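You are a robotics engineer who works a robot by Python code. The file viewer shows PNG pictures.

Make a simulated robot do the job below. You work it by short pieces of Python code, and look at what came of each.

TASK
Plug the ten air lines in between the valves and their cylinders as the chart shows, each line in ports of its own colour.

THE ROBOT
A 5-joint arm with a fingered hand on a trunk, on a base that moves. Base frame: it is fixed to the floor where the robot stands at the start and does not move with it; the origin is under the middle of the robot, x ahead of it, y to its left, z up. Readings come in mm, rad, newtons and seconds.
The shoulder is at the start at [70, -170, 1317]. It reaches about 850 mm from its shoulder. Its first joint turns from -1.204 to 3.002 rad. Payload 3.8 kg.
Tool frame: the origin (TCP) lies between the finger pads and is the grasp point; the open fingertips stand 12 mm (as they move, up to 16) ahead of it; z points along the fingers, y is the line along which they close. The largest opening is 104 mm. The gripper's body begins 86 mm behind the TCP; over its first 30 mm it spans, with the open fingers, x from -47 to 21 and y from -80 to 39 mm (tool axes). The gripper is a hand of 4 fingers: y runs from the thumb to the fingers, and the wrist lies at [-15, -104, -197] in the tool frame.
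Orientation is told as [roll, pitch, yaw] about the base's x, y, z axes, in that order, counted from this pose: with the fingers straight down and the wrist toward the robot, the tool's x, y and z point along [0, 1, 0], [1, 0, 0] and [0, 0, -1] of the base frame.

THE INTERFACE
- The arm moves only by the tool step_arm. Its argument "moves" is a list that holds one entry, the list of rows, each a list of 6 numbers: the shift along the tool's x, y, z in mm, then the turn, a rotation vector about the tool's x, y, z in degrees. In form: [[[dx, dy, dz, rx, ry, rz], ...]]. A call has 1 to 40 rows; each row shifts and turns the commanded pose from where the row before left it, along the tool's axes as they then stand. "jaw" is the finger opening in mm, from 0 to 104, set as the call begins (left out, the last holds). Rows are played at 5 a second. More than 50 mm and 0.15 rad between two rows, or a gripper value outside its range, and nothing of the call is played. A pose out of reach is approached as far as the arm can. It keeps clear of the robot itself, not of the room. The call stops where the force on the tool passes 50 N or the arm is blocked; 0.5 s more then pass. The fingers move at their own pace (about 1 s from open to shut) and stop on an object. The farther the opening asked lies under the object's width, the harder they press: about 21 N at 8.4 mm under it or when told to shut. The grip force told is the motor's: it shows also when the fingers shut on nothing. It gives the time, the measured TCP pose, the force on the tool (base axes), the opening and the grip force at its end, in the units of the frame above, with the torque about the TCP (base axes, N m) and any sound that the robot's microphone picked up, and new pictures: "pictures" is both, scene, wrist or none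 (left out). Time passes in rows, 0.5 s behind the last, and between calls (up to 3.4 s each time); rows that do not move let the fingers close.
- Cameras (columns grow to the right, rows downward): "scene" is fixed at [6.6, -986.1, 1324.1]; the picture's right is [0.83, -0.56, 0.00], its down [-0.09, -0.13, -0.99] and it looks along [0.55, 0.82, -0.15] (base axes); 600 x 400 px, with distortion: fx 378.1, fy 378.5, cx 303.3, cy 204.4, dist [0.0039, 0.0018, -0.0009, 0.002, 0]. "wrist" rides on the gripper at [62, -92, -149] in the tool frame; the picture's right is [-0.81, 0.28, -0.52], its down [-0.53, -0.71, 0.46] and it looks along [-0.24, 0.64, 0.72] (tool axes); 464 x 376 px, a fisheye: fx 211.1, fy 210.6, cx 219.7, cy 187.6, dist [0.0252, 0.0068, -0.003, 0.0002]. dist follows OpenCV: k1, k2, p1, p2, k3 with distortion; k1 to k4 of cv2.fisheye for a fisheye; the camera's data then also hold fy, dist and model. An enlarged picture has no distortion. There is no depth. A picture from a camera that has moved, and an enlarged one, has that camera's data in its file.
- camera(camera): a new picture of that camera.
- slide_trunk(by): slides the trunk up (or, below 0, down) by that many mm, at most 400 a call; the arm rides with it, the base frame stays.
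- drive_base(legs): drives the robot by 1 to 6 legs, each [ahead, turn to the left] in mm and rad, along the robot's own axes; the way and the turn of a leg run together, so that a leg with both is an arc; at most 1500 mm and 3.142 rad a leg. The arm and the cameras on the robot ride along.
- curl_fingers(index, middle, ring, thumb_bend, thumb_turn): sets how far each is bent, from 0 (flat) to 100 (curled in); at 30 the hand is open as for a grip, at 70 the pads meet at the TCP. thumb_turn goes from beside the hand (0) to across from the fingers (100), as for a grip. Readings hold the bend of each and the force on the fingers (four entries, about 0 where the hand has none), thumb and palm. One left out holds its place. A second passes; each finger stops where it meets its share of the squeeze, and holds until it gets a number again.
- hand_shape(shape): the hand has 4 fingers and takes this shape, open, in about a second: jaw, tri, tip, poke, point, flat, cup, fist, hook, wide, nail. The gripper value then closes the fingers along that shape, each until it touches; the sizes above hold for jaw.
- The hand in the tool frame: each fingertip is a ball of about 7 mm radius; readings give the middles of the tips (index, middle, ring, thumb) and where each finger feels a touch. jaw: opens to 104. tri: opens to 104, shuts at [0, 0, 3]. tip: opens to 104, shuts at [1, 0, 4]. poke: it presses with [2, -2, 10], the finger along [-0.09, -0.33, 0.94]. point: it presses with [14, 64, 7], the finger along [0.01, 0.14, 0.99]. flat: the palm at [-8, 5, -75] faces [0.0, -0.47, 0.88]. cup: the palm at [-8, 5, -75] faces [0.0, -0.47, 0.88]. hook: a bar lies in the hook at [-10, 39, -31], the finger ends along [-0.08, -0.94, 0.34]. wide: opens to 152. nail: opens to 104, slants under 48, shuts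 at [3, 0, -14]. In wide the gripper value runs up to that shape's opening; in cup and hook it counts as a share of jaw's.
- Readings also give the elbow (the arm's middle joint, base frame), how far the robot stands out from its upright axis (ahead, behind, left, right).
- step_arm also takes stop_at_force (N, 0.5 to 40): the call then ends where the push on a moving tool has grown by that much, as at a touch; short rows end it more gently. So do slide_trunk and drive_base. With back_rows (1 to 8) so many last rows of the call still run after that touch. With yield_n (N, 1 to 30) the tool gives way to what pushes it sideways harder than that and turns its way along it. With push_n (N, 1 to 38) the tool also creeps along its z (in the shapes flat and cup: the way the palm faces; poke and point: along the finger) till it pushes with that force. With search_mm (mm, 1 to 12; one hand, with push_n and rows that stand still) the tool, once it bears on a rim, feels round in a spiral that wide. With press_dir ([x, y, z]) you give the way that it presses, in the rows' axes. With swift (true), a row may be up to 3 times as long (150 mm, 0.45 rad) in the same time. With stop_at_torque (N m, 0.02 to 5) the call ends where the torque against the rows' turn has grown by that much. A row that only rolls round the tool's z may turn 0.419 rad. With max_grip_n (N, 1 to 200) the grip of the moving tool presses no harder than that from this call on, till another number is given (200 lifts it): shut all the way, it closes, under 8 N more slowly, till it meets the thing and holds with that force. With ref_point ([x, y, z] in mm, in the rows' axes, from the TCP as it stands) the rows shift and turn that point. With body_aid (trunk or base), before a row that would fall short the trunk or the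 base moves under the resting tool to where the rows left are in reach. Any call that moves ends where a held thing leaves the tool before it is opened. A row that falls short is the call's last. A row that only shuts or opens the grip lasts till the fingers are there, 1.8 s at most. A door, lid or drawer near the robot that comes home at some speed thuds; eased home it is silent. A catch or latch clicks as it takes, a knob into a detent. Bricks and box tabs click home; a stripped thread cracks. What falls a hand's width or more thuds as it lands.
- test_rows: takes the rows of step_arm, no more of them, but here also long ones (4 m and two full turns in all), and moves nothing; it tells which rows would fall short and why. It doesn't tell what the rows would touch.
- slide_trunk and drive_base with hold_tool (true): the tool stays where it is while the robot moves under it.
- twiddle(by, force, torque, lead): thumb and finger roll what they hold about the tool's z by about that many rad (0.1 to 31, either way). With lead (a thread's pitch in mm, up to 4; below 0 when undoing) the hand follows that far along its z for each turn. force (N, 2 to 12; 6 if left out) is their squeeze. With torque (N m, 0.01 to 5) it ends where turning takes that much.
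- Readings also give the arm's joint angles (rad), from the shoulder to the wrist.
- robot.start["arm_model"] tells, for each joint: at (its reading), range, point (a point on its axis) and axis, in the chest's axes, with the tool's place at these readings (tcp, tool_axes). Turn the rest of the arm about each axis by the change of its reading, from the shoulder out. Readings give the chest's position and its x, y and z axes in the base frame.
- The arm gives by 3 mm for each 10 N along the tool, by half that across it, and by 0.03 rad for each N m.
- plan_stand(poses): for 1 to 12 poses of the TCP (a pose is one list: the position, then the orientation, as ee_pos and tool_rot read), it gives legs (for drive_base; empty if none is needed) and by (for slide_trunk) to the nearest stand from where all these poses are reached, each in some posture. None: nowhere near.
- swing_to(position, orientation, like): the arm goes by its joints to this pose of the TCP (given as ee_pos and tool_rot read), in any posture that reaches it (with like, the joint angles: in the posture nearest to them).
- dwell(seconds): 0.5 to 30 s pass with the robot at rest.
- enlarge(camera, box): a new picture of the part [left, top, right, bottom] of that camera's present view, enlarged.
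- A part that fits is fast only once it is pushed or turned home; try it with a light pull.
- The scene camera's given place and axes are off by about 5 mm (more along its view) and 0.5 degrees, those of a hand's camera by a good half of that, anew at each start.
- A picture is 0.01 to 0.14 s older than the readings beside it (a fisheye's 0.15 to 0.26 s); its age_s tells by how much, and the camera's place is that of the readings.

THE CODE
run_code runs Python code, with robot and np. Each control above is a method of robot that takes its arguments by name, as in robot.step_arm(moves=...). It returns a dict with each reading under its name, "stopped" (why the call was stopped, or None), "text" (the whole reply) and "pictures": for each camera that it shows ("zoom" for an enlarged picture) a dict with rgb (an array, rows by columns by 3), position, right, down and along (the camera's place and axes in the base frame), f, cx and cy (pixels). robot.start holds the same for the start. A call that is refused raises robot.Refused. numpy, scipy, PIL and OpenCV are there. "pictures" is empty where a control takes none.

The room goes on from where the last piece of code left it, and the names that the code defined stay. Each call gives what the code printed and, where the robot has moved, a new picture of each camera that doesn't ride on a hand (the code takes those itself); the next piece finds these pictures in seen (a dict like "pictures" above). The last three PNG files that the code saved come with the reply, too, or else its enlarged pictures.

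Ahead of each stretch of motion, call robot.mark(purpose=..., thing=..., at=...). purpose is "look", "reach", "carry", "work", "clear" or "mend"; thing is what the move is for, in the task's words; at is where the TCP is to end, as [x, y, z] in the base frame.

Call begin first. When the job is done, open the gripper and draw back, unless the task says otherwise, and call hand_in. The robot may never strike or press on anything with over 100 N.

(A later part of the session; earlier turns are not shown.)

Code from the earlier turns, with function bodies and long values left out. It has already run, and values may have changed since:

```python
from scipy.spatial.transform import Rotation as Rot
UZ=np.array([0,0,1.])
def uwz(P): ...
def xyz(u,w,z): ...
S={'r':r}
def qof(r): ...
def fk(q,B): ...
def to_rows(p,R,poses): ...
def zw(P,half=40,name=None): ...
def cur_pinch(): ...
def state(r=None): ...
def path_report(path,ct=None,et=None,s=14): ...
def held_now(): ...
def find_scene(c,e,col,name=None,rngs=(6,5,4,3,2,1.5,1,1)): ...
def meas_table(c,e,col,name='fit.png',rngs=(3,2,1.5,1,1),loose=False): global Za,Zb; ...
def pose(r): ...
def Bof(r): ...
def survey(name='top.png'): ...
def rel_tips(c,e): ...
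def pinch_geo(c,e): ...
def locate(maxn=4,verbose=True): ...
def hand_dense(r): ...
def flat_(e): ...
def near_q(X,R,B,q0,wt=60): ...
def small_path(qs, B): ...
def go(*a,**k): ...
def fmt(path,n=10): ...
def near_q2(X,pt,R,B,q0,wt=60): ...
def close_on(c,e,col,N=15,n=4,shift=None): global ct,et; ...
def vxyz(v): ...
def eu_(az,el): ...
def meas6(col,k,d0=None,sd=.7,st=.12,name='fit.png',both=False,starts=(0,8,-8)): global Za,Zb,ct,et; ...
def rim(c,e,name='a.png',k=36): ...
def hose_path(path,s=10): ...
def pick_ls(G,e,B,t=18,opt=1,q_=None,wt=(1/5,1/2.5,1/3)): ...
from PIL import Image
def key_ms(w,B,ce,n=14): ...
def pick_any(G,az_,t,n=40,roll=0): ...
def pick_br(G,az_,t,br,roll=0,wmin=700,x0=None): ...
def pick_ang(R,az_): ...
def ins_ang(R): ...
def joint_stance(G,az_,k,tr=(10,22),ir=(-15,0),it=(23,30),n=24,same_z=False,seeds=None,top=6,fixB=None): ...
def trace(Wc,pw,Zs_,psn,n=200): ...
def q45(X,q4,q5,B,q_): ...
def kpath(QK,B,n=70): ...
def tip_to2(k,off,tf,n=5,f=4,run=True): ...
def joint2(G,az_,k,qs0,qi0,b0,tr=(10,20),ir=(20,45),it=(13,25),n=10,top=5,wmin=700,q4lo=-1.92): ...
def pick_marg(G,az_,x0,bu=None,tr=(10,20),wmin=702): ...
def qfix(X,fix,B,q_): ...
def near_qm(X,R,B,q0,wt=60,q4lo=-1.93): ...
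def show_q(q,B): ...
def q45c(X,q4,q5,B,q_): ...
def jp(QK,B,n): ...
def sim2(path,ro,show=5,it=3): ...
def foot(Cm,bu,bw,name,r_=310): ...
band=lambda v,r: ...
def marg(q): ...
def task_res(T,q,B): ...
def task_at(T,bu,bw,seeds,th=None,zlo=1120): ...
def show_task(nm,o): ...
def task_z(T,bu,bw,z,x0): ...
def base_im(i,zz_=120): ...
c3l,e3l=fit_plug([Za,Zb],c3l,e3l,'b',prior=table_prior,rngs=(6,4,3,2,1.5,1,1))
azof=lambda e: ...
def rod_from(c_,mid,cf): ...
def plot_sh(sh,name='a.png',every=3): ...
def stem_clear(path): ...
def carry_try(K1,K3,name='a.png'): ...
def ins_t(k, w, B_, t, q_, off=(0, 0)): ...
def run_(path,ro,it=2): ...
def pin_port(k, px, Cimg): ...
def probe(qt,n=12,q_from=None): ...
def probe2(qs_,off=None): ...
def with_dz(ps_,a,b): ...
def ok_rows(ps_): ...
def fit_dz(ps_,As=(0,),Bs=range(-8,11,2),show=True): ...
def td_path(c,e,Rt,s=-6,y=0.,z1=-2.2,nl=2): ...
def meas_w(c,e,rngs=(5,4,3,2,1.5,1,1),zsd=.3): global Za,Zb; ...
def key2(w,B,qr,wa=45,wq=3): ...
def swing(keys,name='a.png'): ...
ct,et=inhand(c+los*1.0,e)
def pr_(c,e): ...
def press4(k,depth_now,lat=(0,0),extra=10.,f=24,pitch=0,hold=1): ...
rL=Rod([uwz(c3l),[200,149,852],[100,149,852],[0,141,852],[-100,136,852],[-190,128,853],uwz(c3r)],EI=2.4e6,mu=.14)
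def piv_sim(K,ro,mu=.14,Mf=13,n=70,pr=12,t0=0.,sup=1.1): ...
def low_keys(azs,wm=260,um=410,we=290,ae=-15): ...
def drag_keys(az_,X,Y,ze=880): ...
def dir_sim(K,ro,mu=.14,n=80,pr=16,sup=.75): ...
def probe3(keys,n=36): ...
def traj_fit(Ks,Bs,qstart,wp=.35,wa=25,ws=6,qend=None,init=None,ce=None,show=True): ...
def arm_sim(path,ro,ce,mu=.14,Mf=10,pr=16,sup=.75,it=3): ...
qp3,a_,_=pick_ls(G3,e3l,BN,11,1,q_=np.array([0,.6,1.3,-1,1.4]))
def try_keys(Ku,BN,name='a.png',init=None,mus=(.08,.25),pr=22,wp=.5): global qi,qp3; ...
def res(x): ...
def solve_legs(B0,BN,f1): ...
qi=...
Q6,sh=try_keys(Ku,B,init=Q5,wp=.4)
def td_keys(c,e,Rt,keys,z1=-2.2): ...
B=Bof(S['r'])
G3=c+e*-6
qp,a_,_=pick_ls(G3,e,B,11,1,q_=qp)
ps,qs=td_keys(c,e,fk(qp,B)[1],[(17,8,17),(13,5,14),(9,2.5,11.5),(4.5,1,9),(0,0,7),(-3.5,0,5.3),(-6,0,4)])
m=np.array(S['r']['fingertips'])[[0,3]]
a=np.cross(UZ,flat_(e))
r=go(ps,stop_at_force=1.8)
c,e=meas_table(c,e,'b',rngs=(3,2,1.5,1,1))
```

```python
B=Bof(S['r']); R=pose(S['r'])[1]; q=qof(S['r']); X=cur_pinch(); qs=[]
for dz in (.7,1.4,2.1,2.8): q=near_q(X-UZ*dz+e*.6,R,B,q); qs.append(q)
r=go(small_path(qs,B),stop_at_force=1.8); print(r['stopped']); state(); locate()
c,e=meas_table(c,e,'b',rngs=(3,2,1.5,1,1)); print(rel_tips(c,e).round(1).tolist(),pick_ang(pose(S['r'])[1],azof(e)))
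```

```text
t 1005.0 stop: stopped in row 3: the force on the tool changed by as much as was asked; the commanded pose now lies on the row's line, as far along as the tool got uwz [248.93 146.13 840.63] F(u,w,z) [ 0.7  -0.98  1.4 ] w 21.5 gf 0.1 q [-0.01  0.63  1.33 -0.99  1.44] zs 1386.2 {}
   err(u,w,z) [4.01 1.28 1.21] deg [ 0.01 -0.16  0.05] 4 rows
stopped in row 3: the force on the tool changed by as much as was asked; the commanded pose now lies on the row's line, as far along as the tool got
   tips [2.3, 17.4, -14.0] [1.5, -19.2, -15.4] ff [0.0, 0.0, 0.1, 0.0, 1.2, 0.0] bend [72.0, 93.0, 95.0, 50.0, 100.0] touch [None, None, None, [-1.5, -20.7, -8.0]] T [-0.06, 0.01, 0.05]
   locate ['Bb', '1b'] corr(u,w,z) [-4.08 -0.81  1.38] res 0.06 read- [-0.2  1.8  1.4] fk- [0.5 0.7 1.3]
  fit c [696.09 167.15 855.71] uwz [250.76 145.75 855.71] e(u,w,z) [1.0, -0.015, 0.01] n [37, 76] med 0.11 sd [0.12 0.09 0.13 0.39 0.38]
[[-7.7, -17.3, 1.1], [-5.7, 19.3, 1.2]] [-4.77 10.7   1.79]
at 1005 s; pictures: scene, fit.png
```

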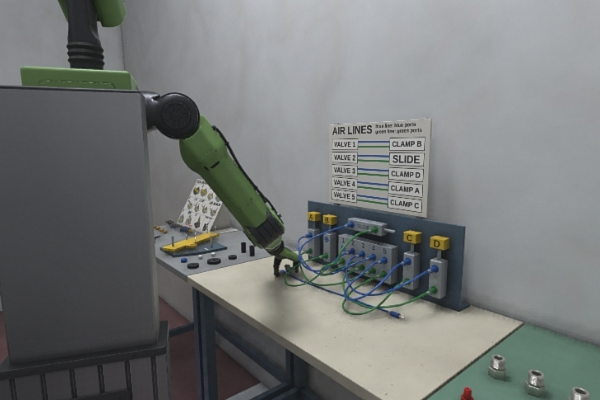

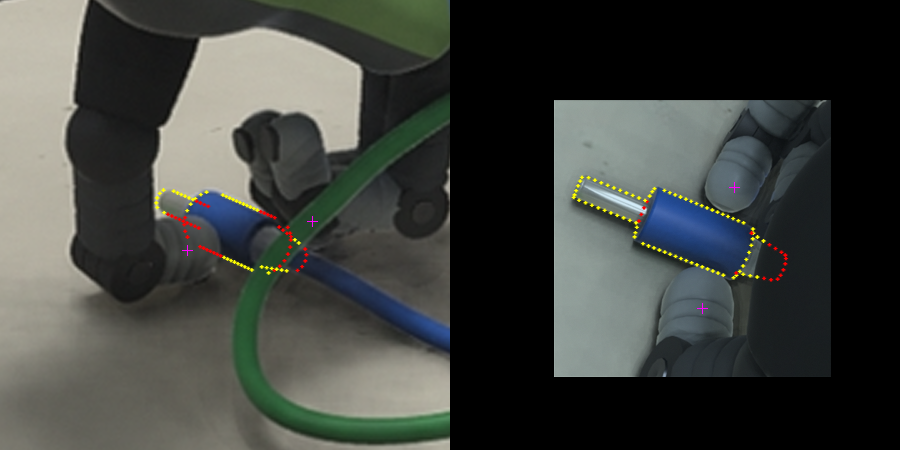

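```python
c,e=close_on(c,e,'b',N=16); print(S['r']['stopped'])
```

```text
t 1006.7 stop: None uwz [248.69 146.01 840.95] F(u,w,z) [0.03 0.3  2.  ] w 7.8 gf 15.3 q [-0.01  0.63  1.33 -0.99  1.45] zs 1386.2 {}
   err(u,w,z) [ 3.93  0.64 -1.06] deg [ 0.06 -0.03 -0.  ] 4 rows
   tips [3.4, 10.7, -14.1] [2.3, -13.4, -15.3] ff [14.2, 0.0, 0.0, 0.1, 14.1, 0.1] bend [75.0, 99.0, 100.0, 50.0, 100.0] touch [[2.6, 6.4, -12.7], None, None, [3.0, -8.6, -14.1]] T [-0.02, 0.04, 0.02]
   locate ['Bb', '1b'] corr(u,w,z) [-4.04 -0.81  1.38] res 0.07 read- [-0.2  1.9  1.4] fk- [0.2 1.5 1.5]
  fit c [695.51 166.96 855.56] uwz [250.64 146.35 855.56] e(u,w,z) [1.0, -0.006, 0.006] n [29, 56] med 0.09 sd [0.17 0.09 0.15 0.44 0.41]
   s,y,d [-5.8  0.6  1.8] et [ 0.98 -0.09  0.18] [[-6.3, -11.4, 1.6], [-5.4, 12.7, 1.8]]
None
at 1007 s; pictures: scene, fit.png
```

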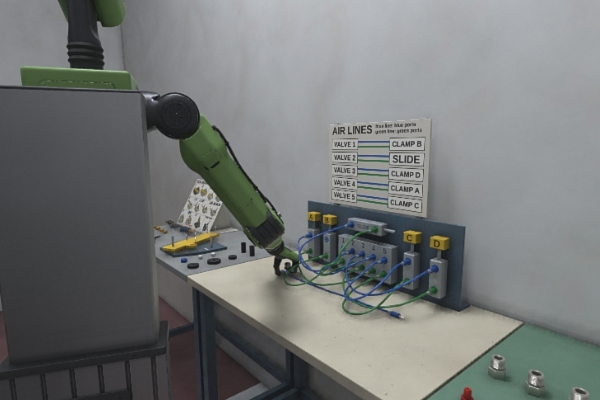

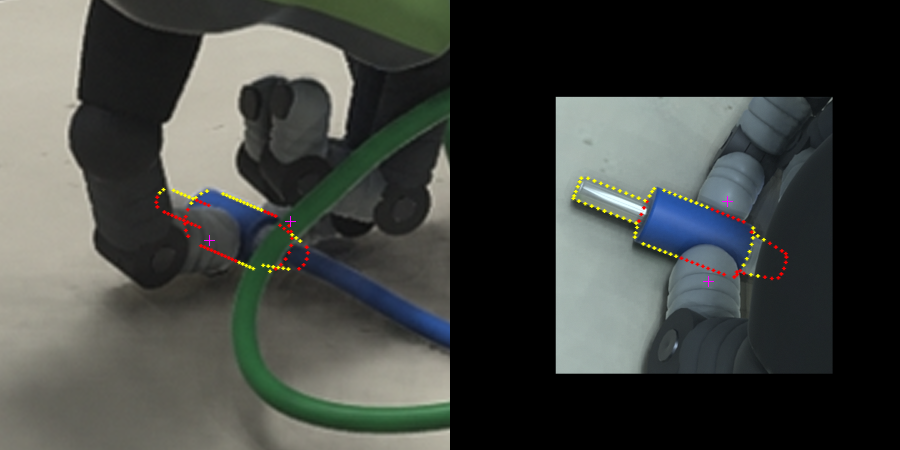

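```python
B=Bof(S['r']); ct3,et3=ct.copy(),et.copy(); et3[1]=-.04; et3/=np.linalg.norm(et3); G3=c-6*e; e3l=flat_(e)
Ku=[(335,152,875,2,4),(440,195,903,10,12),(515,290,975,19,30),(562,390,1062,25,45),(612,432,1140,18,55),(652,340,1168,0,56),(632,215,1178,-20,55),(545,100,1190,-48,55),(412,48,1205,-76,56),(285,48,1210,-100,56),(180,54,1175,-118,52),(128,60,1085,-118,38),(108,60,1000,-104,18)]
Q7,sh=try_keys(Ku,B,init=Q6,wp=.4)
```

```text
[335. 152. 875.] az,el [2. 4.] roll 1 fingers [ 0.3 -0.  -1. ] [ 0.17  0.54  1.24 -0.95  1.29]
    [439. 196. 904.] az,el [10. 13.] roll 1 fingers [ 0.4  0.  -0.9] [ 0.3   0.4   1.22 -0.87  1.19]
    [515. 290. 975.] az,el [19. 29.] roll 4 fingers [ 0.6  0.1 -0.8] [ 0.25  0.26  1.49 -0.82  1.2 ]
    [ 562.  390. 1062.] az,el [24. 45.] roll 3 fingers [ 0.8  0.2 -0.6] [ 0.23  0.07  1.74 -0.84  1.21]
    [ 612.  432. 1140.] az,el [18. 56.] roll -3 fingers [ 0.9  0.3 -0.4] [ 0.36 -0.06  1.76 -0.91  1.29]
    [ 652.  340. 1168.] az,el [ 1. 56.] roll -9 fingers [ 0.9  0.2 -0.4] [ 0.59  0.07  1.5  -0.93  1.51]
    [ 632.  215. 1178.] az,el [-20.  55.] roll -14 fingers [ 0.9  0.  -0.4] [ 0.72  0.25  1.28 -0.92  1.75]
    [ 544.  101. 1190.] az,el [-49.  55.] roll -21 fingers [ 0.9 -0.2 -0.3] [ 0.7   0.46  1.28 -0.98  2.08]
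    [ 412.   48. 1205.] az,el [-76.  54.] roll -27 fingers [ 0.8 -0.5 -0.3] [ 0.49  0.71  1.53 -1.2   2.51]
    [ 285.   47. 1210.] az,el [-95.  52.] roll -26 fingers [ 0.6 -0.7 -0.3] [ 0.29  0.93  1.77 -1.59  2.88]
    [ 183.   49. 1175.] az,el [-93.  48.] roll -14 fingers [ 0.3 -0.8 -0.5] [ 0.17  1.01  1.75 -1.9   2.9 ]
    [ 132.   52. 1081.] az,el [-95.  39.] roll -8 fingers [ 0.1 -0.8 -0.6] [ 0.11  0.93  1.55 -1.9   2.9 ]
    [108.  58. 998.] az,el [-100.   22.] roll -1 fingers [-0.1 -0.5 -0.8] [ 0.28  0.8   1.17 -1.9   2.73]
   [251, 147, 855] [-1, 0] M 3 1 t 10 ([-230, 128, 856], -176)
   [322, 148, 871] [2, 4] M 7 0 t 10 ([-158, 132, 856], -178)
   [400, 172, 896] [7, 9] M 8 -1 t 10 ([-75, 135, 856], -176)
   [452, 212, 905] [11, 15] M 5 0 t 10 ([-16, 137, 856], -172)
   [498, 264, 950] [17, 25] M 7 -1 t 10 ([53, 147, 856], -166)
   [533, 321, 1004] [21, 34] M 8 -1 t 10 ([124, 167, 856], -159)
   [558, 377, 1056] [24, 43] M 9 -1 t 10 ([194, 197, 856], -153)
   [590, 422, 1096] [21, 51] M 8 2 t 10 ([263, 239, 856], -148)
   [626, 418, 1159] [15, 58] M 8 2 t 10 ([329, 278, 856], -152)
   [651, 347, 1167] [3, 56] M 9 3 t 10 ([337, 279, 857], -165)
   [651, 275, 1172] [-11, 56] M 10 5 t 9 ([338, 276, 856], -177)
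   [625, 205, 1180] [-26, 59] M 10 6 t 6 ([338, 273, 856], 169)
   [582, 144, 1187] [-44, 61] M 10 7 t 4 ([335, 272, 856], 157)
   [529, 88, 1192] [-62, 61] M 10 9 t 3 ([331, 272, 856], 142)
   [466, 58, 1199] [-77, 60] M 10 11 t 2 ([325, 275, 856], 129)
   [406, 47, 1206] [-88, 59] M 10 12 t 2 ([317, 285, 856], 117)
   [344, 47, 1218] [-102, 58] M 9 13 t 2 ([311, 293, 857], 104)
   [279, 48, 1208] [-107, 58] M 11 12 t 1 ([307, 304, 857], 87)
   [201, 49, 1185] [-109, 64] M 11 2 t -7 ([309, 314, 856], 79)
   [167, 51, 1147] [-103, 63] M 10 -4 t -9 ([327, 336, 856], 71)
   [125, 54, 1070] [-100, 56] M 3 -14 t -9 ([361, 367, 856], 61)
   [113, 59, 1008] [-100, 42] M -6 -19 t -7 ([393, 390, 856], 45)
   [96, 50, 967] [-90, 21] M -10 -16 t -1 ([383, 384, 856], 33)
   [93, 13, 956] [-87, 14] M -9 -12 t 2 ([349, 373, 856], 34)
   mu 0.14 end ('M', -9, -12, 't', 2, ([349, 373, 856], 34)) pivot travel 30 max w 399 max u of far 403
   hand-hose {'2bSb': (11, 5, 70, 82)}
[[335, 146, 869], [492, 230, 921], [574, 374, 1066], [650, 407, 1190], [651, 214, 1202], [524, 62, 1218], [361, 27, 1240], [187, 28, 1202], [111, 30, 1034]]
min clr wall 28 table 14 plugs 14 tip w min 16 z min 869
   mu 0.08 end ('M', -10, -9, 't', 2, ([307, 406, 856], 44)) pivot travel 18 max w 428 max u of far 366
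   mu 0.25 end ('M', -8, -22, 't', 3, ([385, 349, 856], 34)) pivot travel 67 max w 371 max u of far 413
at 1007 s; pictures: a.png
```

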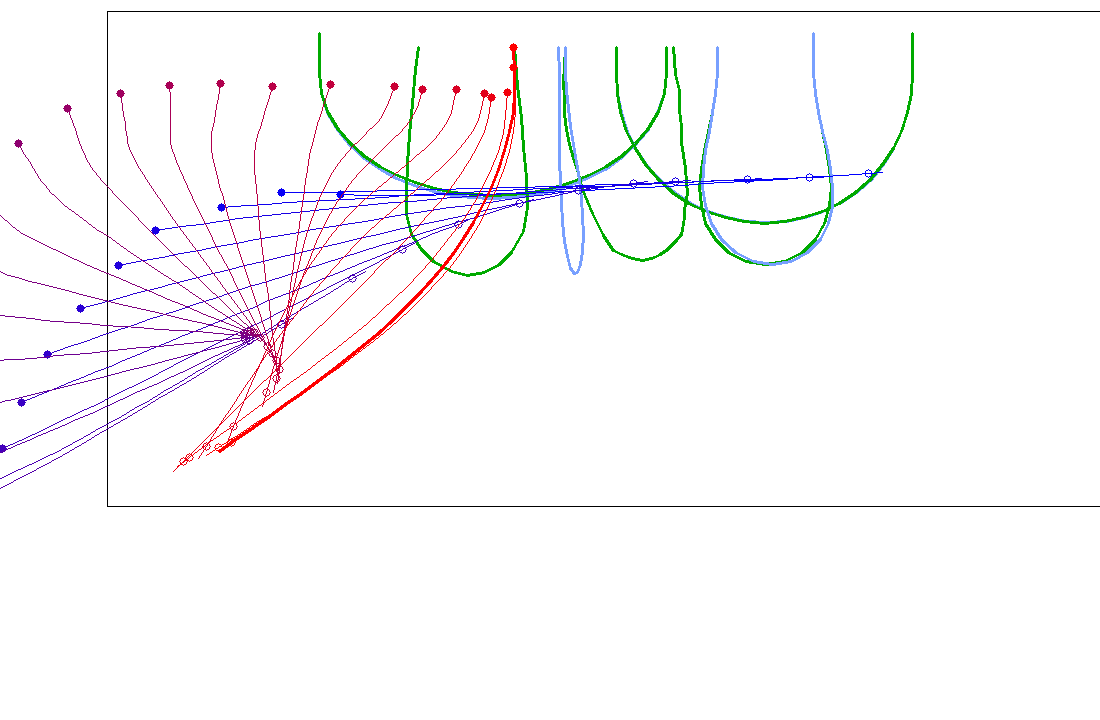

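```python
q0=qof(S['r']); qa=near_q(cur_pinch()+vxyz((18,1,7)),pose(S['r'])[1],B,q0)
ps=kpath([q0,qa]+list(Q7[:4]),B,25)[1:]; fmt(ps,12); hose_path(ps,9); path_report(ps[1:],ct,et,9)
print(robot.test_rows(moves=[to_rows(*pose(S['r']),ps)])['text'][:200])
if ok_rows(ps):
    robot.mark(purpose='carry',thing='blue air line for valve 1',at=fk(qi,B)[0].tolist())
    r=go(ps,stop_at_force=4); print(r['stopped']); state(); Zs=survey('top.png')
```

```text
[[262, 147, 863], [299, 147, 870], [336, 152, 877], [380, 164, 892], [418, 181, 903], [441, 203, 902], [464, 229, 916], [489, 257, 944], [509, 286, 972], [526, 315, 995], [541, 344, 1019], [553, 373, 1045], [558, 387, 1058]]
   hand-hose {'4bAb': (10, 21, 131, 0), '4gAg': (-4, 18, 121, 0), '1gBg': (12, 19, 127, 0)}
[[318, 148, 868], [353, 152, 874], [394, 163, 887], [437, 179, 904], [466, 200, 911], [486, 225, 916], [510, 254, 941], [531, 284, 974], [547, 313, 1001], [561, 343, 1027], [573, 372, 1055], [582, 400, 1083]]
min clr wall 97 table 14 plugs 62 tip w min 148 z min 868
every row is in reach
fingertips at the last pose, as now bent (base frame): [[431.0, 451.0, 1061.0], [435.0, 407.0, 1075.0], [440.0, 393.0, 1066.0], [411.0, 441.0, 1059.0]]
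t 1027.2 stop: None uwz [ 569.32  390.59 1047.12] F(u,w,z) [-0.39  0.14 -0.2 ] w 7.5 gf 16.3 q [ 0.22  0.07  1.75 -0.83  1.21] zs 1386.2 {}
   err(u,w,z) [ 1.68  0.97 -1.32] deg [0.17 0.02 0.03] 24 rows
None
   tips [3.4, 10.7, -14.1] [2.3, -13.4, -15.3] ff [14.2, 0.0, 0.0, 0.0, 13.9, 0.0] bend [74.0, 100.0, 100.0, 50.0, 100.0] touch [[2.6, 5.7, -12.9], None, None, [1.6, -7.6, -13.6]] T [0.01, 0.0, 0.02]
at 1027 s; pictures: scene, top.png
```

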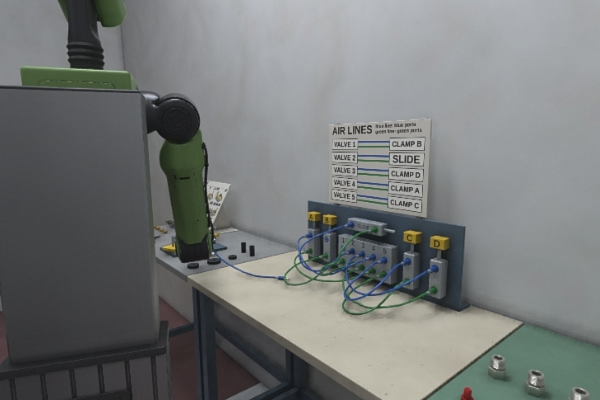

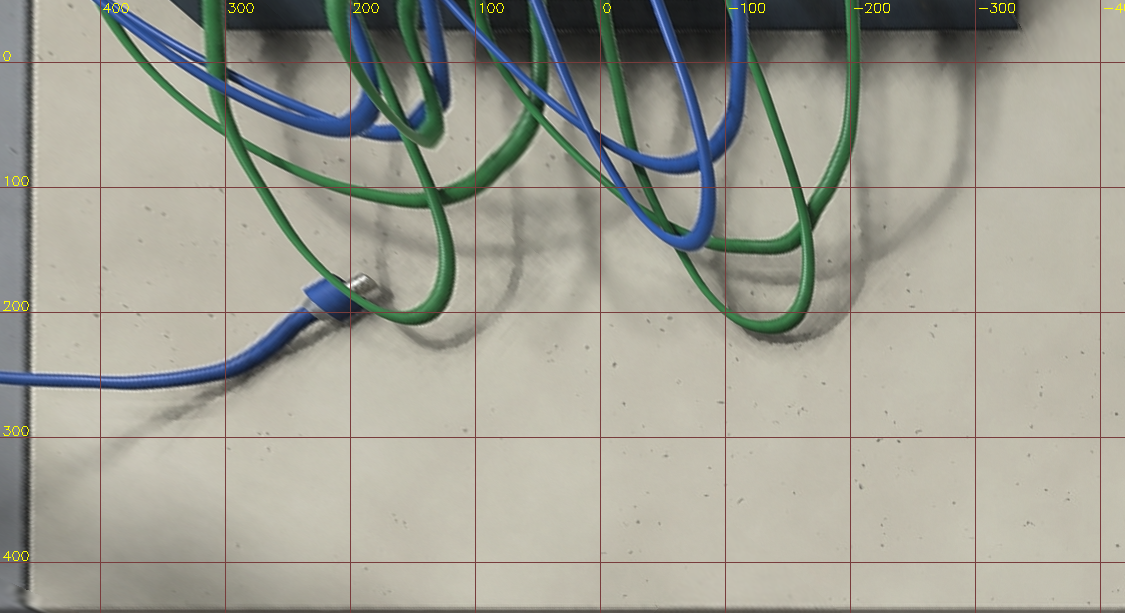

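```python
B=Bof(S['r']); q0=qof(S['r'])
ps=kpath([q0]+list(Q7[4:9]),B,31)[1:]; fmt(ps,12); path_report(ps,ct,et,9)
print(robot.test_rows(moves=[to_rows(*pose(S['r']),ps)])['text'][:200])
if ok_rows(ps):
    r=go(ps); print(r['stopped']); state(); Zs=survey('top.png')
```

```text
[[574, 406, 1071], [598, 427, 1104], [617, 427, 1142], [636, 400, 1160], [650, 357, 1162], [654, 317, 1165], [651, 274, 1167], [640, 231, 1171], [620, 195, 1176], [596, 161, 1180], [569, 127, 1183], [538, 95, 1186], [504, 70, 1189], [468, 56, 1193], [432, 51, 1198], [414, 51, 1200]]
[[596, 418, 1097], [628, 439, 1152], [655, 407, 1191], [673, 339, 1194], [672, 272, 1197], [651, 208, 1204], [615, 152, 1211], [569, 97, 1215], [516, 54, 1220], [459, 34, 1226]]
min clr wall 71 table 197 plugs 99 tip w min 31 z min 1097
every row is in reach
fingertips at the last pose, as now bent (base frame): [[782.0, 335.0, 1198.0], [749.0, 302.0, 1205.0], [736.0, 296.0, 1194.0], [763.0, 345.0, 1208.0]]
t 1033.7 stop: None uwz [ 428.01   45.07 1195.41] F(u,w,z) [-0.34 -1.27  1.5 ] w 7.5 gf 16.2 q [ 0.51  0.7   1.52 -1.2   2.5 ] zs 1386.2 {}
   err(u,w,z) [2.07 0.09 1.24] deg [-0.16 -0.06  0.18] 30 rows
None
   tips [4.3, 10.1, -14.3] [2.6, -12.6, -15.5] ff [14.2, 0.0, 0.0, 0.0, 13.9, 0.0] bend [74.0, 100.0, 100.0, 50.0, 100.0] touch [[2.8, 6.3, -13.3], None, None, [1.5, -8.5, -13.5]] T [0.03, -0.04, 0.01]
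at 1034 s; pictures: scene, top.png
```

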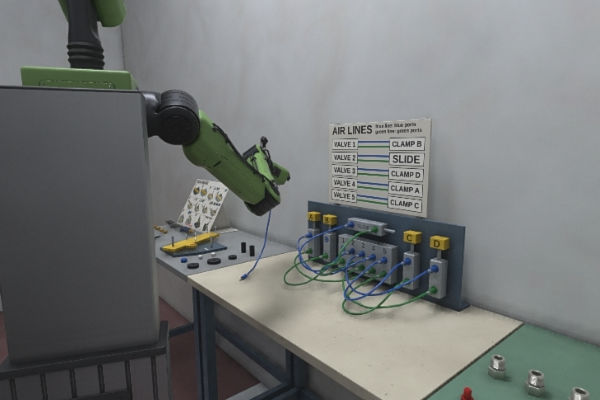

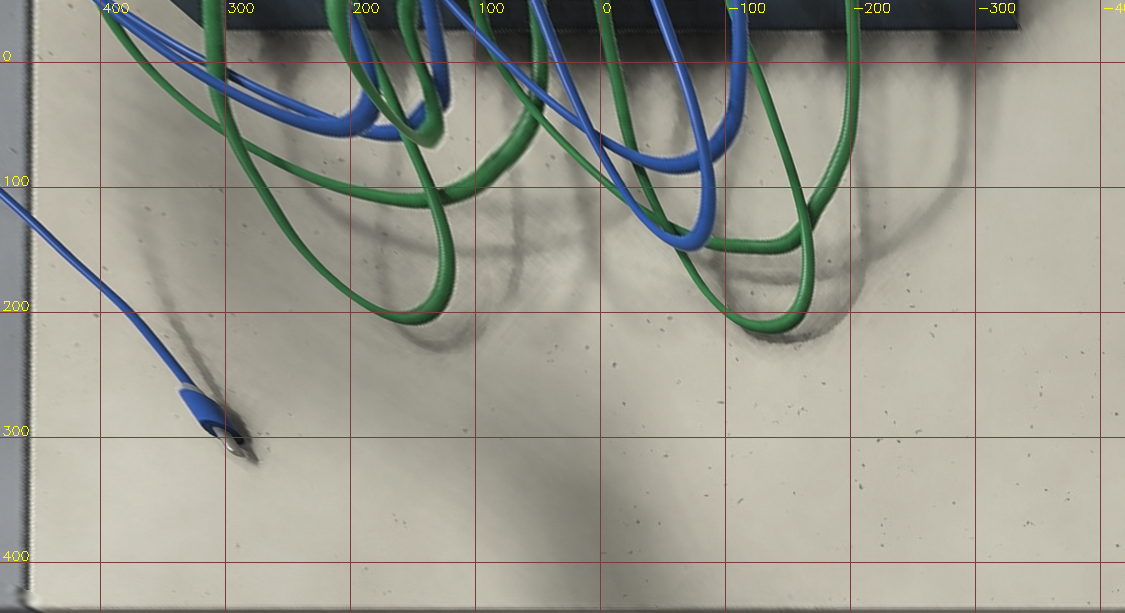

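```python
c,e=held_now(); Zb=zw(c+8*e,39); hd=hand_dense(S['r'])
c1,e1=meas6('b','1b',d0=1.6,starts=(0,-8))
print(et,pinch_geo(c1,e1))
```

```text
et [ 0.98 -0.12  0.16] e [ 0.17 -0.5   0.85] off-axis 60.0 s,y,d [-5.1  0.3  2.6] TIP [332.32  32.13 278.57]
   et [ 0.98 -0.11  0.17] e [ 0.17 -0.5   0.85] off-axis 59.8 s,y,d [-5.2  0.4  2.6] TIP [332.44  32.04 278.49]
[ 0.98 -0.11  0.17] (np.float64(-5.152222491757012), np.float64(0.35544900293532977), np.float64(2.6178105498157724))
at 1034 s; pictures: fit.png
```

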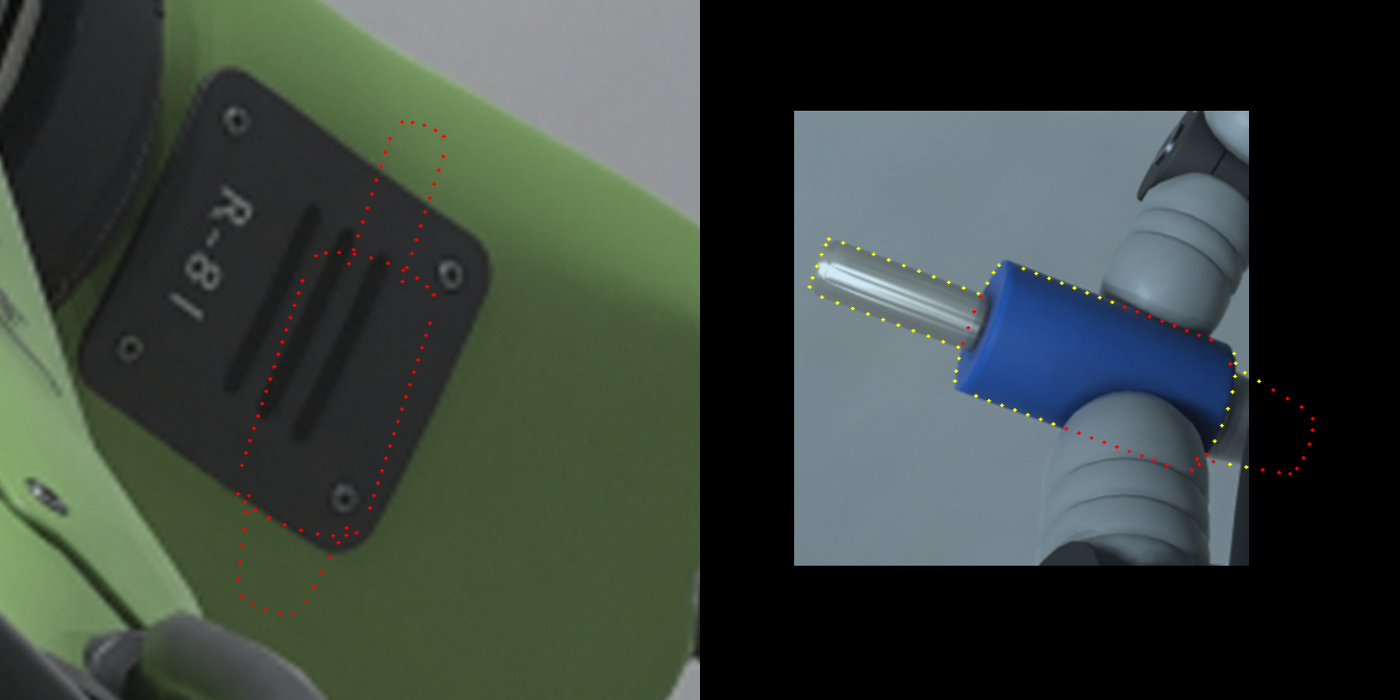

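```python
B=Bof(S['r']); q0=qof(S['r'])
ps=kpath([q0]+list(Q7[9:12]),B,21)[1:]; fmt(ps,10); path_report(ps,ct,et,9); hose_path(ps+[ps[-1]],9)
print(robot.test_rows(moves=[to_rows(*pose(S['r']),ps)])['text'][:200])
if ok_rows(ps):
    r=go(ps); print(r['stopped']); state(); Zs=survey('top.png')
```

```text
[[400, 50, 1206], [369, 51, 1214], [340, 53, 1217], [310, 53, 1212], [276, 50, 1200], [236, 50, 1187], [200, 53, 1177], [184, 54, 1166], [169, 53, 1140], [147, 54, 1100], [135, 57, 1077]]
[[406, 31, 1237], [373, 31, 1245], [341, 32, 1247], [311, 32, 1242], [278, 29, 1229], [237, 27, 1216], [202, 28, 1205], [186, 29, 1193], [171, 27, 1166], [148, 26, 1124]]
min clr wall 53 table 205 plugs 54 tip w min 25 z min 1100
   hand-hose {}
every row is in reach
fingertips at the last pose, as now bent (base frame): [[799.0, 50.0, 1077.0], [757.0, 57.0, 1098.0], [741.0, 59.0, 1091.0], [795.0, 72.0, 1080.0]]
t 1038.7 stop: None uwz [ 134.64   49.51 1064.96] F(u,w,z) [ 0.92  0.1  -0.3 ] w 7.4 gf 16.3 q [ 0.11  0.93  1.55 -1.9   2.91] zs 1386.2 {}
   err(u,w,z) [-1.52  1.43 -1.17] deg [ 0.02  0.03 -0.11] 20 rows
None
   tips [4.3, 10.1, -14.3] [2.8, -12.5, -14.7] ff [13.9, 0.1, 0.1, 0.0, 13.4, 0.0] bend [75.0, 100.0, 100.0, 50.0, 100.0] touch [[3.0, 6.6, -12.3], None, None, [2.6, -8.4, -13.5]] T [0.0, 0.01, 0.0]
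at 1039 s; pictures: scene, top.png
```

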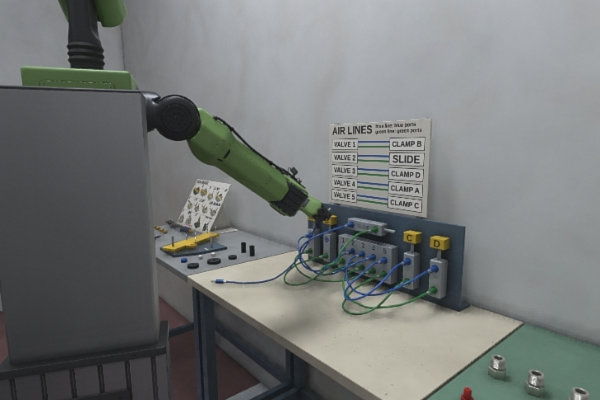

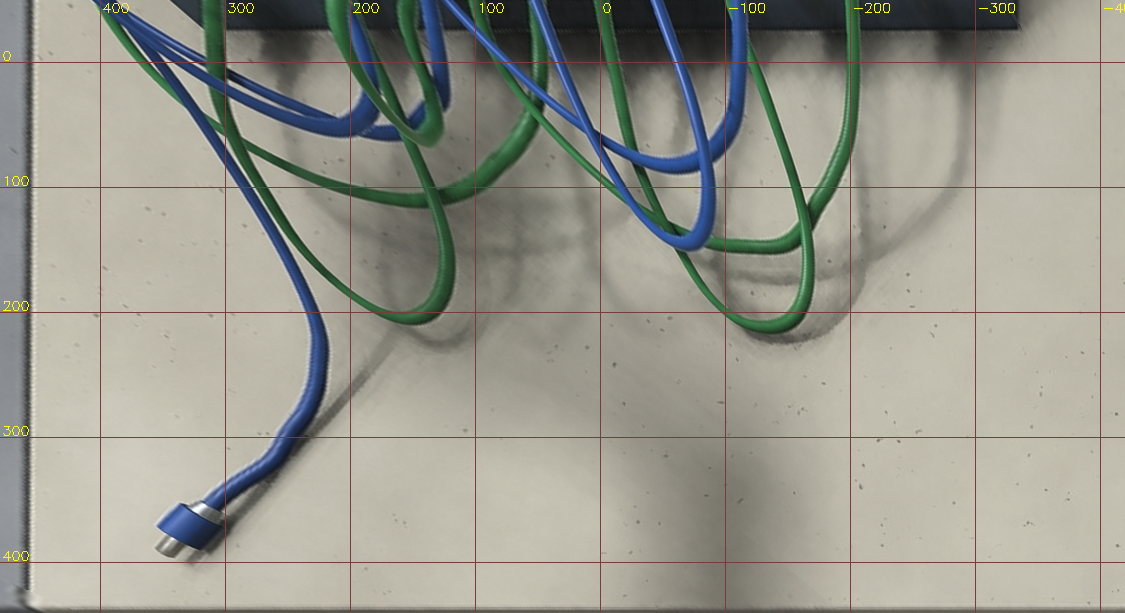

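```python
cf,ef,Z=find_scene(xyz(325,378,856),vxyz(eu_(52,0)),'b',name='b.png',rngs=(10,8,6,5,4,3,2,1.5,1,1)); print(uwz(cf),azof(ef))
locate()
c1,e1=meas6('b','1b',d0=2,starts=(0,-12)); rim(c1,e1)
```

```text
fit c [461.84 213.71 856.05] uwz [322.63 373.52 856.05] e(u,w,z) [0.718, 0.696, -0.001] n [80] med 0.07 sd [0.31 0.81 0.31 0.8  0.33]
[322.63 373.52 856.05] 44.11058306189082
   locate ['Bb'] corr(u,w,z) [-1.65 -0.07  0.56] res 0.02 read- [2.4 1.4 0.6] fk- [1.9 0.6 1.4]
   et [ 0.99 -0.07  0.14] e [-0.04 -0.76  0.66] off-axis 41.0 s,y,d [-5.7 -0.   1.9] TIP [ 39.53  29.56 146.59]
   et [ 0.99 -0.07  0.15] e [-0.04 -0.76  0.65] off-axis 40.9 s,y,d [-5.7 -0.1  1.9] TIP [ 39.49  29.52 146.55]
   model angle to camera 9.1 -> sagitta 39.8 px (4.40 px/deg)
at 1039 s; pictures: b.png, fit.png, a.png
```

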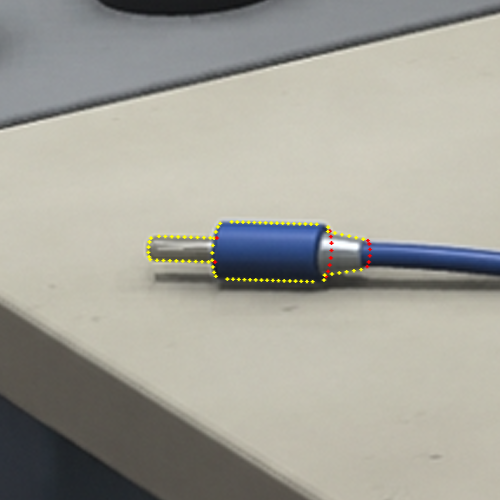

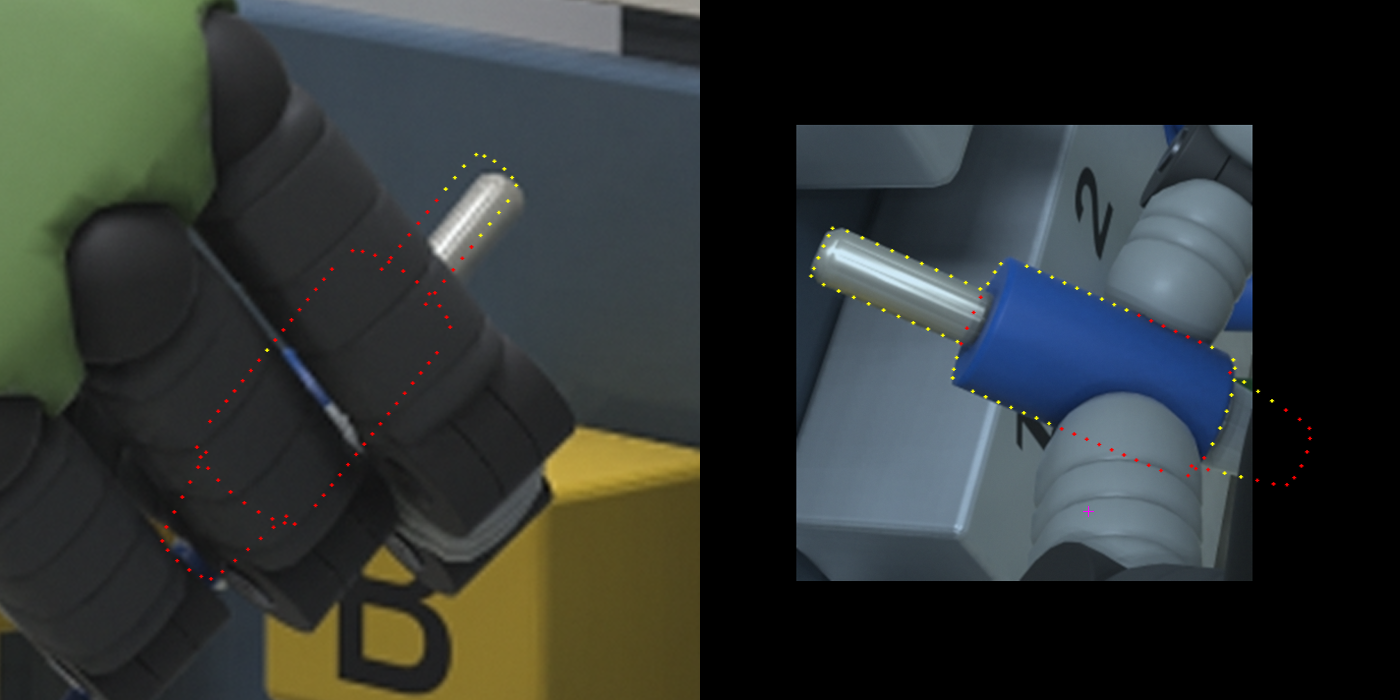

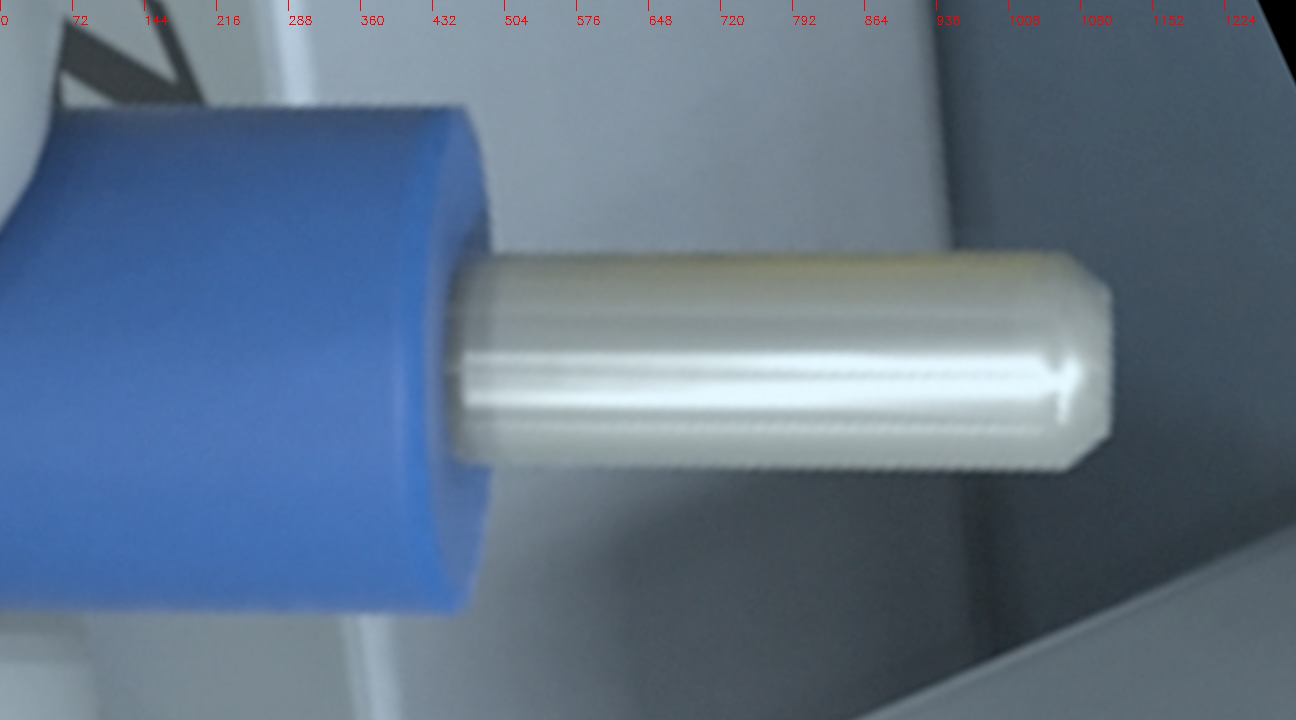

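```python
B=Bof(S['r']); q0=qof(S['r'])
pall=jp([qp3]+list(Q7[:12]),B,80)
ro_now,_=arm_sim(pall+[pall[-1]]*2,rL,(ct3,et3),mu=.1,Mf=25,pr=0,sup=1.1); print(ro_now.far())
qi=ins_t('1b',15,B,15,np.array([.3,.8,.9,-1.7,2.3])); print(qi,ins_ang(fk(qi,B)[1]))
for Kk in ([(112,50,1035,-100,30),(100,48,990,-95,17)],[(118,52,1040,-100,30),(106,50,995,-95,18)]):
    Qe=traj_fit(Kk,[B]*2,q0,qend=qi,init=Q7[11:13],wp=.6,ce=(ct,et))
    ps=kpath([q0]+list(Qe)+[qi],B,15)[1:]; fmt(ps,7); path_report(ps,ct,et,9); hose_path(ps+[ps[-1]],9); stem_clear(ps)
    for mu_ in (.08,.14): arm_sim(ps,ro_now,(ct,et),mu=mu_,Mf=25,pr=5,sup=0)
    print(robot.test_rows(moves=[to_rows(*pose(S['r']),ps)])['text'][:100])
```

```text
mu 0.1 end ('M', 16, 0, 't', 10, ([312, 387, 856], 52)) pivot travel 0 max w 397 max u of far 366
([312, 387, 856], 52)
[ 0.4   0.79  0.87 -1.75  2.32] [ 0.   15.   -5.34]
    [ 112.   49. 1034.] az,el [-97.  32.] roll -4 fingers [-0.1 -0.7 -0.8] [ 0.21  0.86  1.32 -1.9   2.83]
    [100.  48. 990.] az,el [-94.  18.] roll 2 fingers [-0.1 -0.4 -0.9] [ 0.33  0.81  1.05 -1.86  2.59]
    [[127, 57, 1066], [119, 56, 1047], [111, 55, 1029], [106, 55, 1012], [102, 55, 995], [97, 55, 979], [94, 53, 963], [92, 52, 955]]
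[[126, 28, 1089], [121, 26, 1079], [116, 25, 1068], [112, 24, 1058], [108, 23, 1048], [104, 22, 1038], [102, 21, 1027], [101, 20, 1017], [99, 19, 1007], [97, 19, 997], [96, 18, 987], [96, 18, 977], [96, 16, 968], [96, 15, 958]]
min clr wall 28 table 101 plugs 14 tip w min 15 z min 958
   hand-hose {'2bSb': (8, 3, 77, 4)}
   plug-hose {}
   [128, 51, 1070] [-95, 39] M 13 -2 t 8 ([315, 393, 856], 51)
   [119, 50, 1050] [-97, 36] M 13 -4 t 8 ([319, 403, 856], 51)
   [111, 49, 1032] [-98, 32] M 11 -6 t 8 ([323, 409, 856], 51)
   [106, 48, 1014] [-97, 26] M 12 -7 t 8 ([325, 415, 856], 50)
   [102, 48, 996] [-95, 21] M 7 -8 t 8 ([327, 420, 856], 48)
   [97, 48, 980] [-92, 15] M 9 -11 t 8 ([329, 424, 856], 46)
   [95, 47, 963] [-88, 9] M 7 -11 t 8 ([327, 423, 856], 42)
   [93, 46, 955] [-85, 6] M 5 -12 t 8 ([325, 422, 856], 40)
   mu 0.08 end ('M', 5, -12, 't', 8, ([325, 422, 856], 40)) pivot travel 0 max w 433 max u of far 338
   [128, 51, 1070] [-95, 39] M 14 -2 t 8 ([315, 393, 856], 52)
   [119, 50, 1050] [-97, 36] M 6 0 t 8 ([319, 401, 856], 52)
   [111, 49, 1032] [-98, 32] M 11 -6 t 8 ([323, 407, 856], 52)
   [106, 48, 1014] [-97, 26] M 13 -7 t 8 ([327, 413, 856], 51)
   [102, 48, 996] [-95, 21] M 12 -9 t 8 ([332, 418, 856], 48)
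   [97, 48, 980] [-92, 15] M 13 -13 t 8 ([333, 420, 856], 47)
   [95, 47, 963] [-88, 9] M 7 -13 t 8 ([333, 421, 856], 42)
   [93, 46, 955] [-85, 6] M 5 -15 t 8 ([332, 420, 856], 41)
   mu 0.14 end ('M', 5, -15, 't', 8, ([332, 420, 856], 41)) pivot travel 0 max w 430 max u of far 343
every row is in reach
fingertips at the last pose, as now bent (base frame): [[811.0, 11.0, 958.0], 
    [ 118.   51. 1039.] az,el [-97.  33.] roll -5 fingers [-0.  -0.7 -0.7] [ 0.2   0.86  1.36 -1.9   2.84]
    [106.  50. 995.] az,el [-94.  19.] roll 1 fingers [-0.1 -0.5 -0.9] [ 0.33  0.81  1.09 -1.87  2.6 ]
    [[128, 58, 1066], [122, 57, 1046], [115, 57, 1028], [111, 56, 1011], [106, 57, 995], [100, 56, 979], [95, 54, 963], [92, 52, 955]]
[[127, 28, 1089], [123, 27, 1078], [119, 26, 1067], [115, 25, 1056], [112, 24, 1046], [110, 23, 1036], [109, 22, 1026], [107, 21, 1016], [104, 21, 1006], [101, 21, 997], [100, 20, 987], [99, 19, 977], [98, 17, 967], [96, 15, 958]]
min clr wall 28 table 101 plugs 14 tip w min 15 z min 958
   hand-hose {'2bSb': (10, 1, 52, 14)}
   plug-hose {}
   [129, 52, 1069] [-95, 39] M 14 -2 t 8 ([315, 394, 856], 52)
   [122, 51, 1049] [-96, 35] M 13 -4 t 8 ([320, 405, 856], 51)
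   [115, 50, 1031] [-97, 31] M 13 -5 t 8 ([325, 413, 856], 51)
   [112, 50, 1013] [-96, 26] M 11 -6 t 8 ([328, 419, 856], 49)
   [106, 50, 996] [-94, 20] M 15 -8 t 8 ([330, 423, 856], 47)
   [101, 50, 980] [-92, 14] M 15 -11 t 8 ([330, 425, 856], 46)
   [96, 47, 963] [-88, 9] M 8 -11 t 8 ([328, 424, 856], 42)
   [93, 46, 955] [-85, 6] M 5 -12 t 8 ([323, 423, 856], 41)
   mu 0.08 end ('M', 5, -12, 't', 8, ([323, 423, 856], 41)) pivot travel 0 max w 435 max u of far 340
   [129, 52, 1069] [-95, 39] M 14 -2 t 8 ([316, 394, 856], 52)
   [122, 51, 1049] [-96, 35] M 15 -2 t 8 ([320, 402, 856], 52)
   [115, 50, 1031] [-97, 31] M 11 -4 t 8 ([324, 408, 856], 52)
   [112, 50, 1013] [-96, 26] M 13 -6 t 8 ([329, 415, 856], 51)
   [106, 50, 996] [-94, 20] M 15 -10 t 8 ([334, 422, 856], 48)
   [101, 50, 980] [-92, 14] M 15 -12 t 8 ([335, 423, 856], 46)
   [96, 47, 963] [-88, 9] M 7 -14 t 8 ([333, 422, 856], 43)
   [93, 46, 955] [-85, 6] M 5 -14 t 8 ([330, 420, 856], 41)
   mu 0.14 end ('M', 5, -14, 't', 8, ([330, 420, 856], 41)) pivot travel 0 max w 432 max u of far 344
every row is in reach
fingertips at the last pose, as now bent (base frame): [[811.0, 11.0, 958.0],
at 1039 s; pictures: scene
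```

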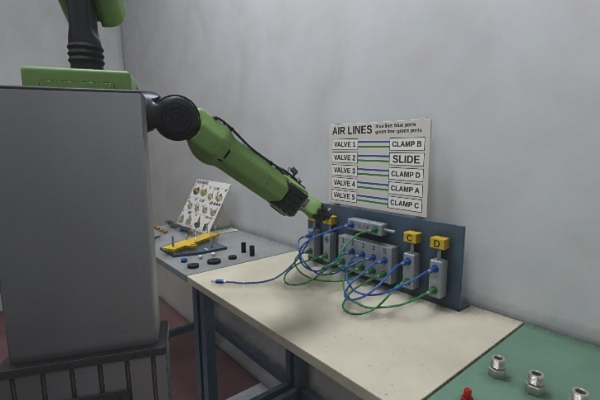

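```python
Qe=traj_fit([(113,50,1035,-100,30),(101,48,990,-95,17)],[B]*2,q0,qend=qi,init=Q7[11:13],wp=.6,ce=(ct,et),show=False)
ps=kpath([q0]+list(Qe)+[qi],B,13)[1:]
r=go(ps,stop_at_force=4); print(r['stopped']); state(); locate()
Zs=survey('top.png')
c1,e1=meas6('b','1b',d0=2,starts=(0,)); rim(c1,e1)
```

```text
t 1044.8 stop: None uwz [ 90.92  51.83 939.6 ] F(u,w,z) [-0.52 -0.14  0.3 ] w 6.8 gf 16.2 q [ 0.39  0.79  0.86 -1.74  2.32] zs 1386.2 {}
   err(u,w,z) [ 0.47  0.78 -1.53] deg [-0.04 -0.13 -0.12] 12 rows
None
   tips [4.5, 9.6, -12.8] [2.8, -12.5, -14.7] ff [15.3, 0.0, 0.0, 0.0, 14.9, 0.1] bend [75.0, 100.0, 100.0, 50.0, 100.0] touch [[2.8, 6.2, -12.6], None, None, [2.8, -8.4, -13.7]] T [-0.03, 0.04, -0.02]
   locate ['Bb'] corr(u,w,z) [-1.16 -0.06  0.52] res 0.02 read- [2.3 0.2 0.5] fk- [2.7 0.4 0.8]
   et [ 0.99 -0.09  0.12] e [ 0.1  -0.99  0.14] off-axis 9.7 s,y,d [-5.3  0.1  1.6] TIP [ 4.   16.15  4.01]
   model angle to camera 11.2 -> sagitta 48.7 px (4.40 px/deg)
at 1045 s; pictures: scene, top.png, fit.png, a.png
```

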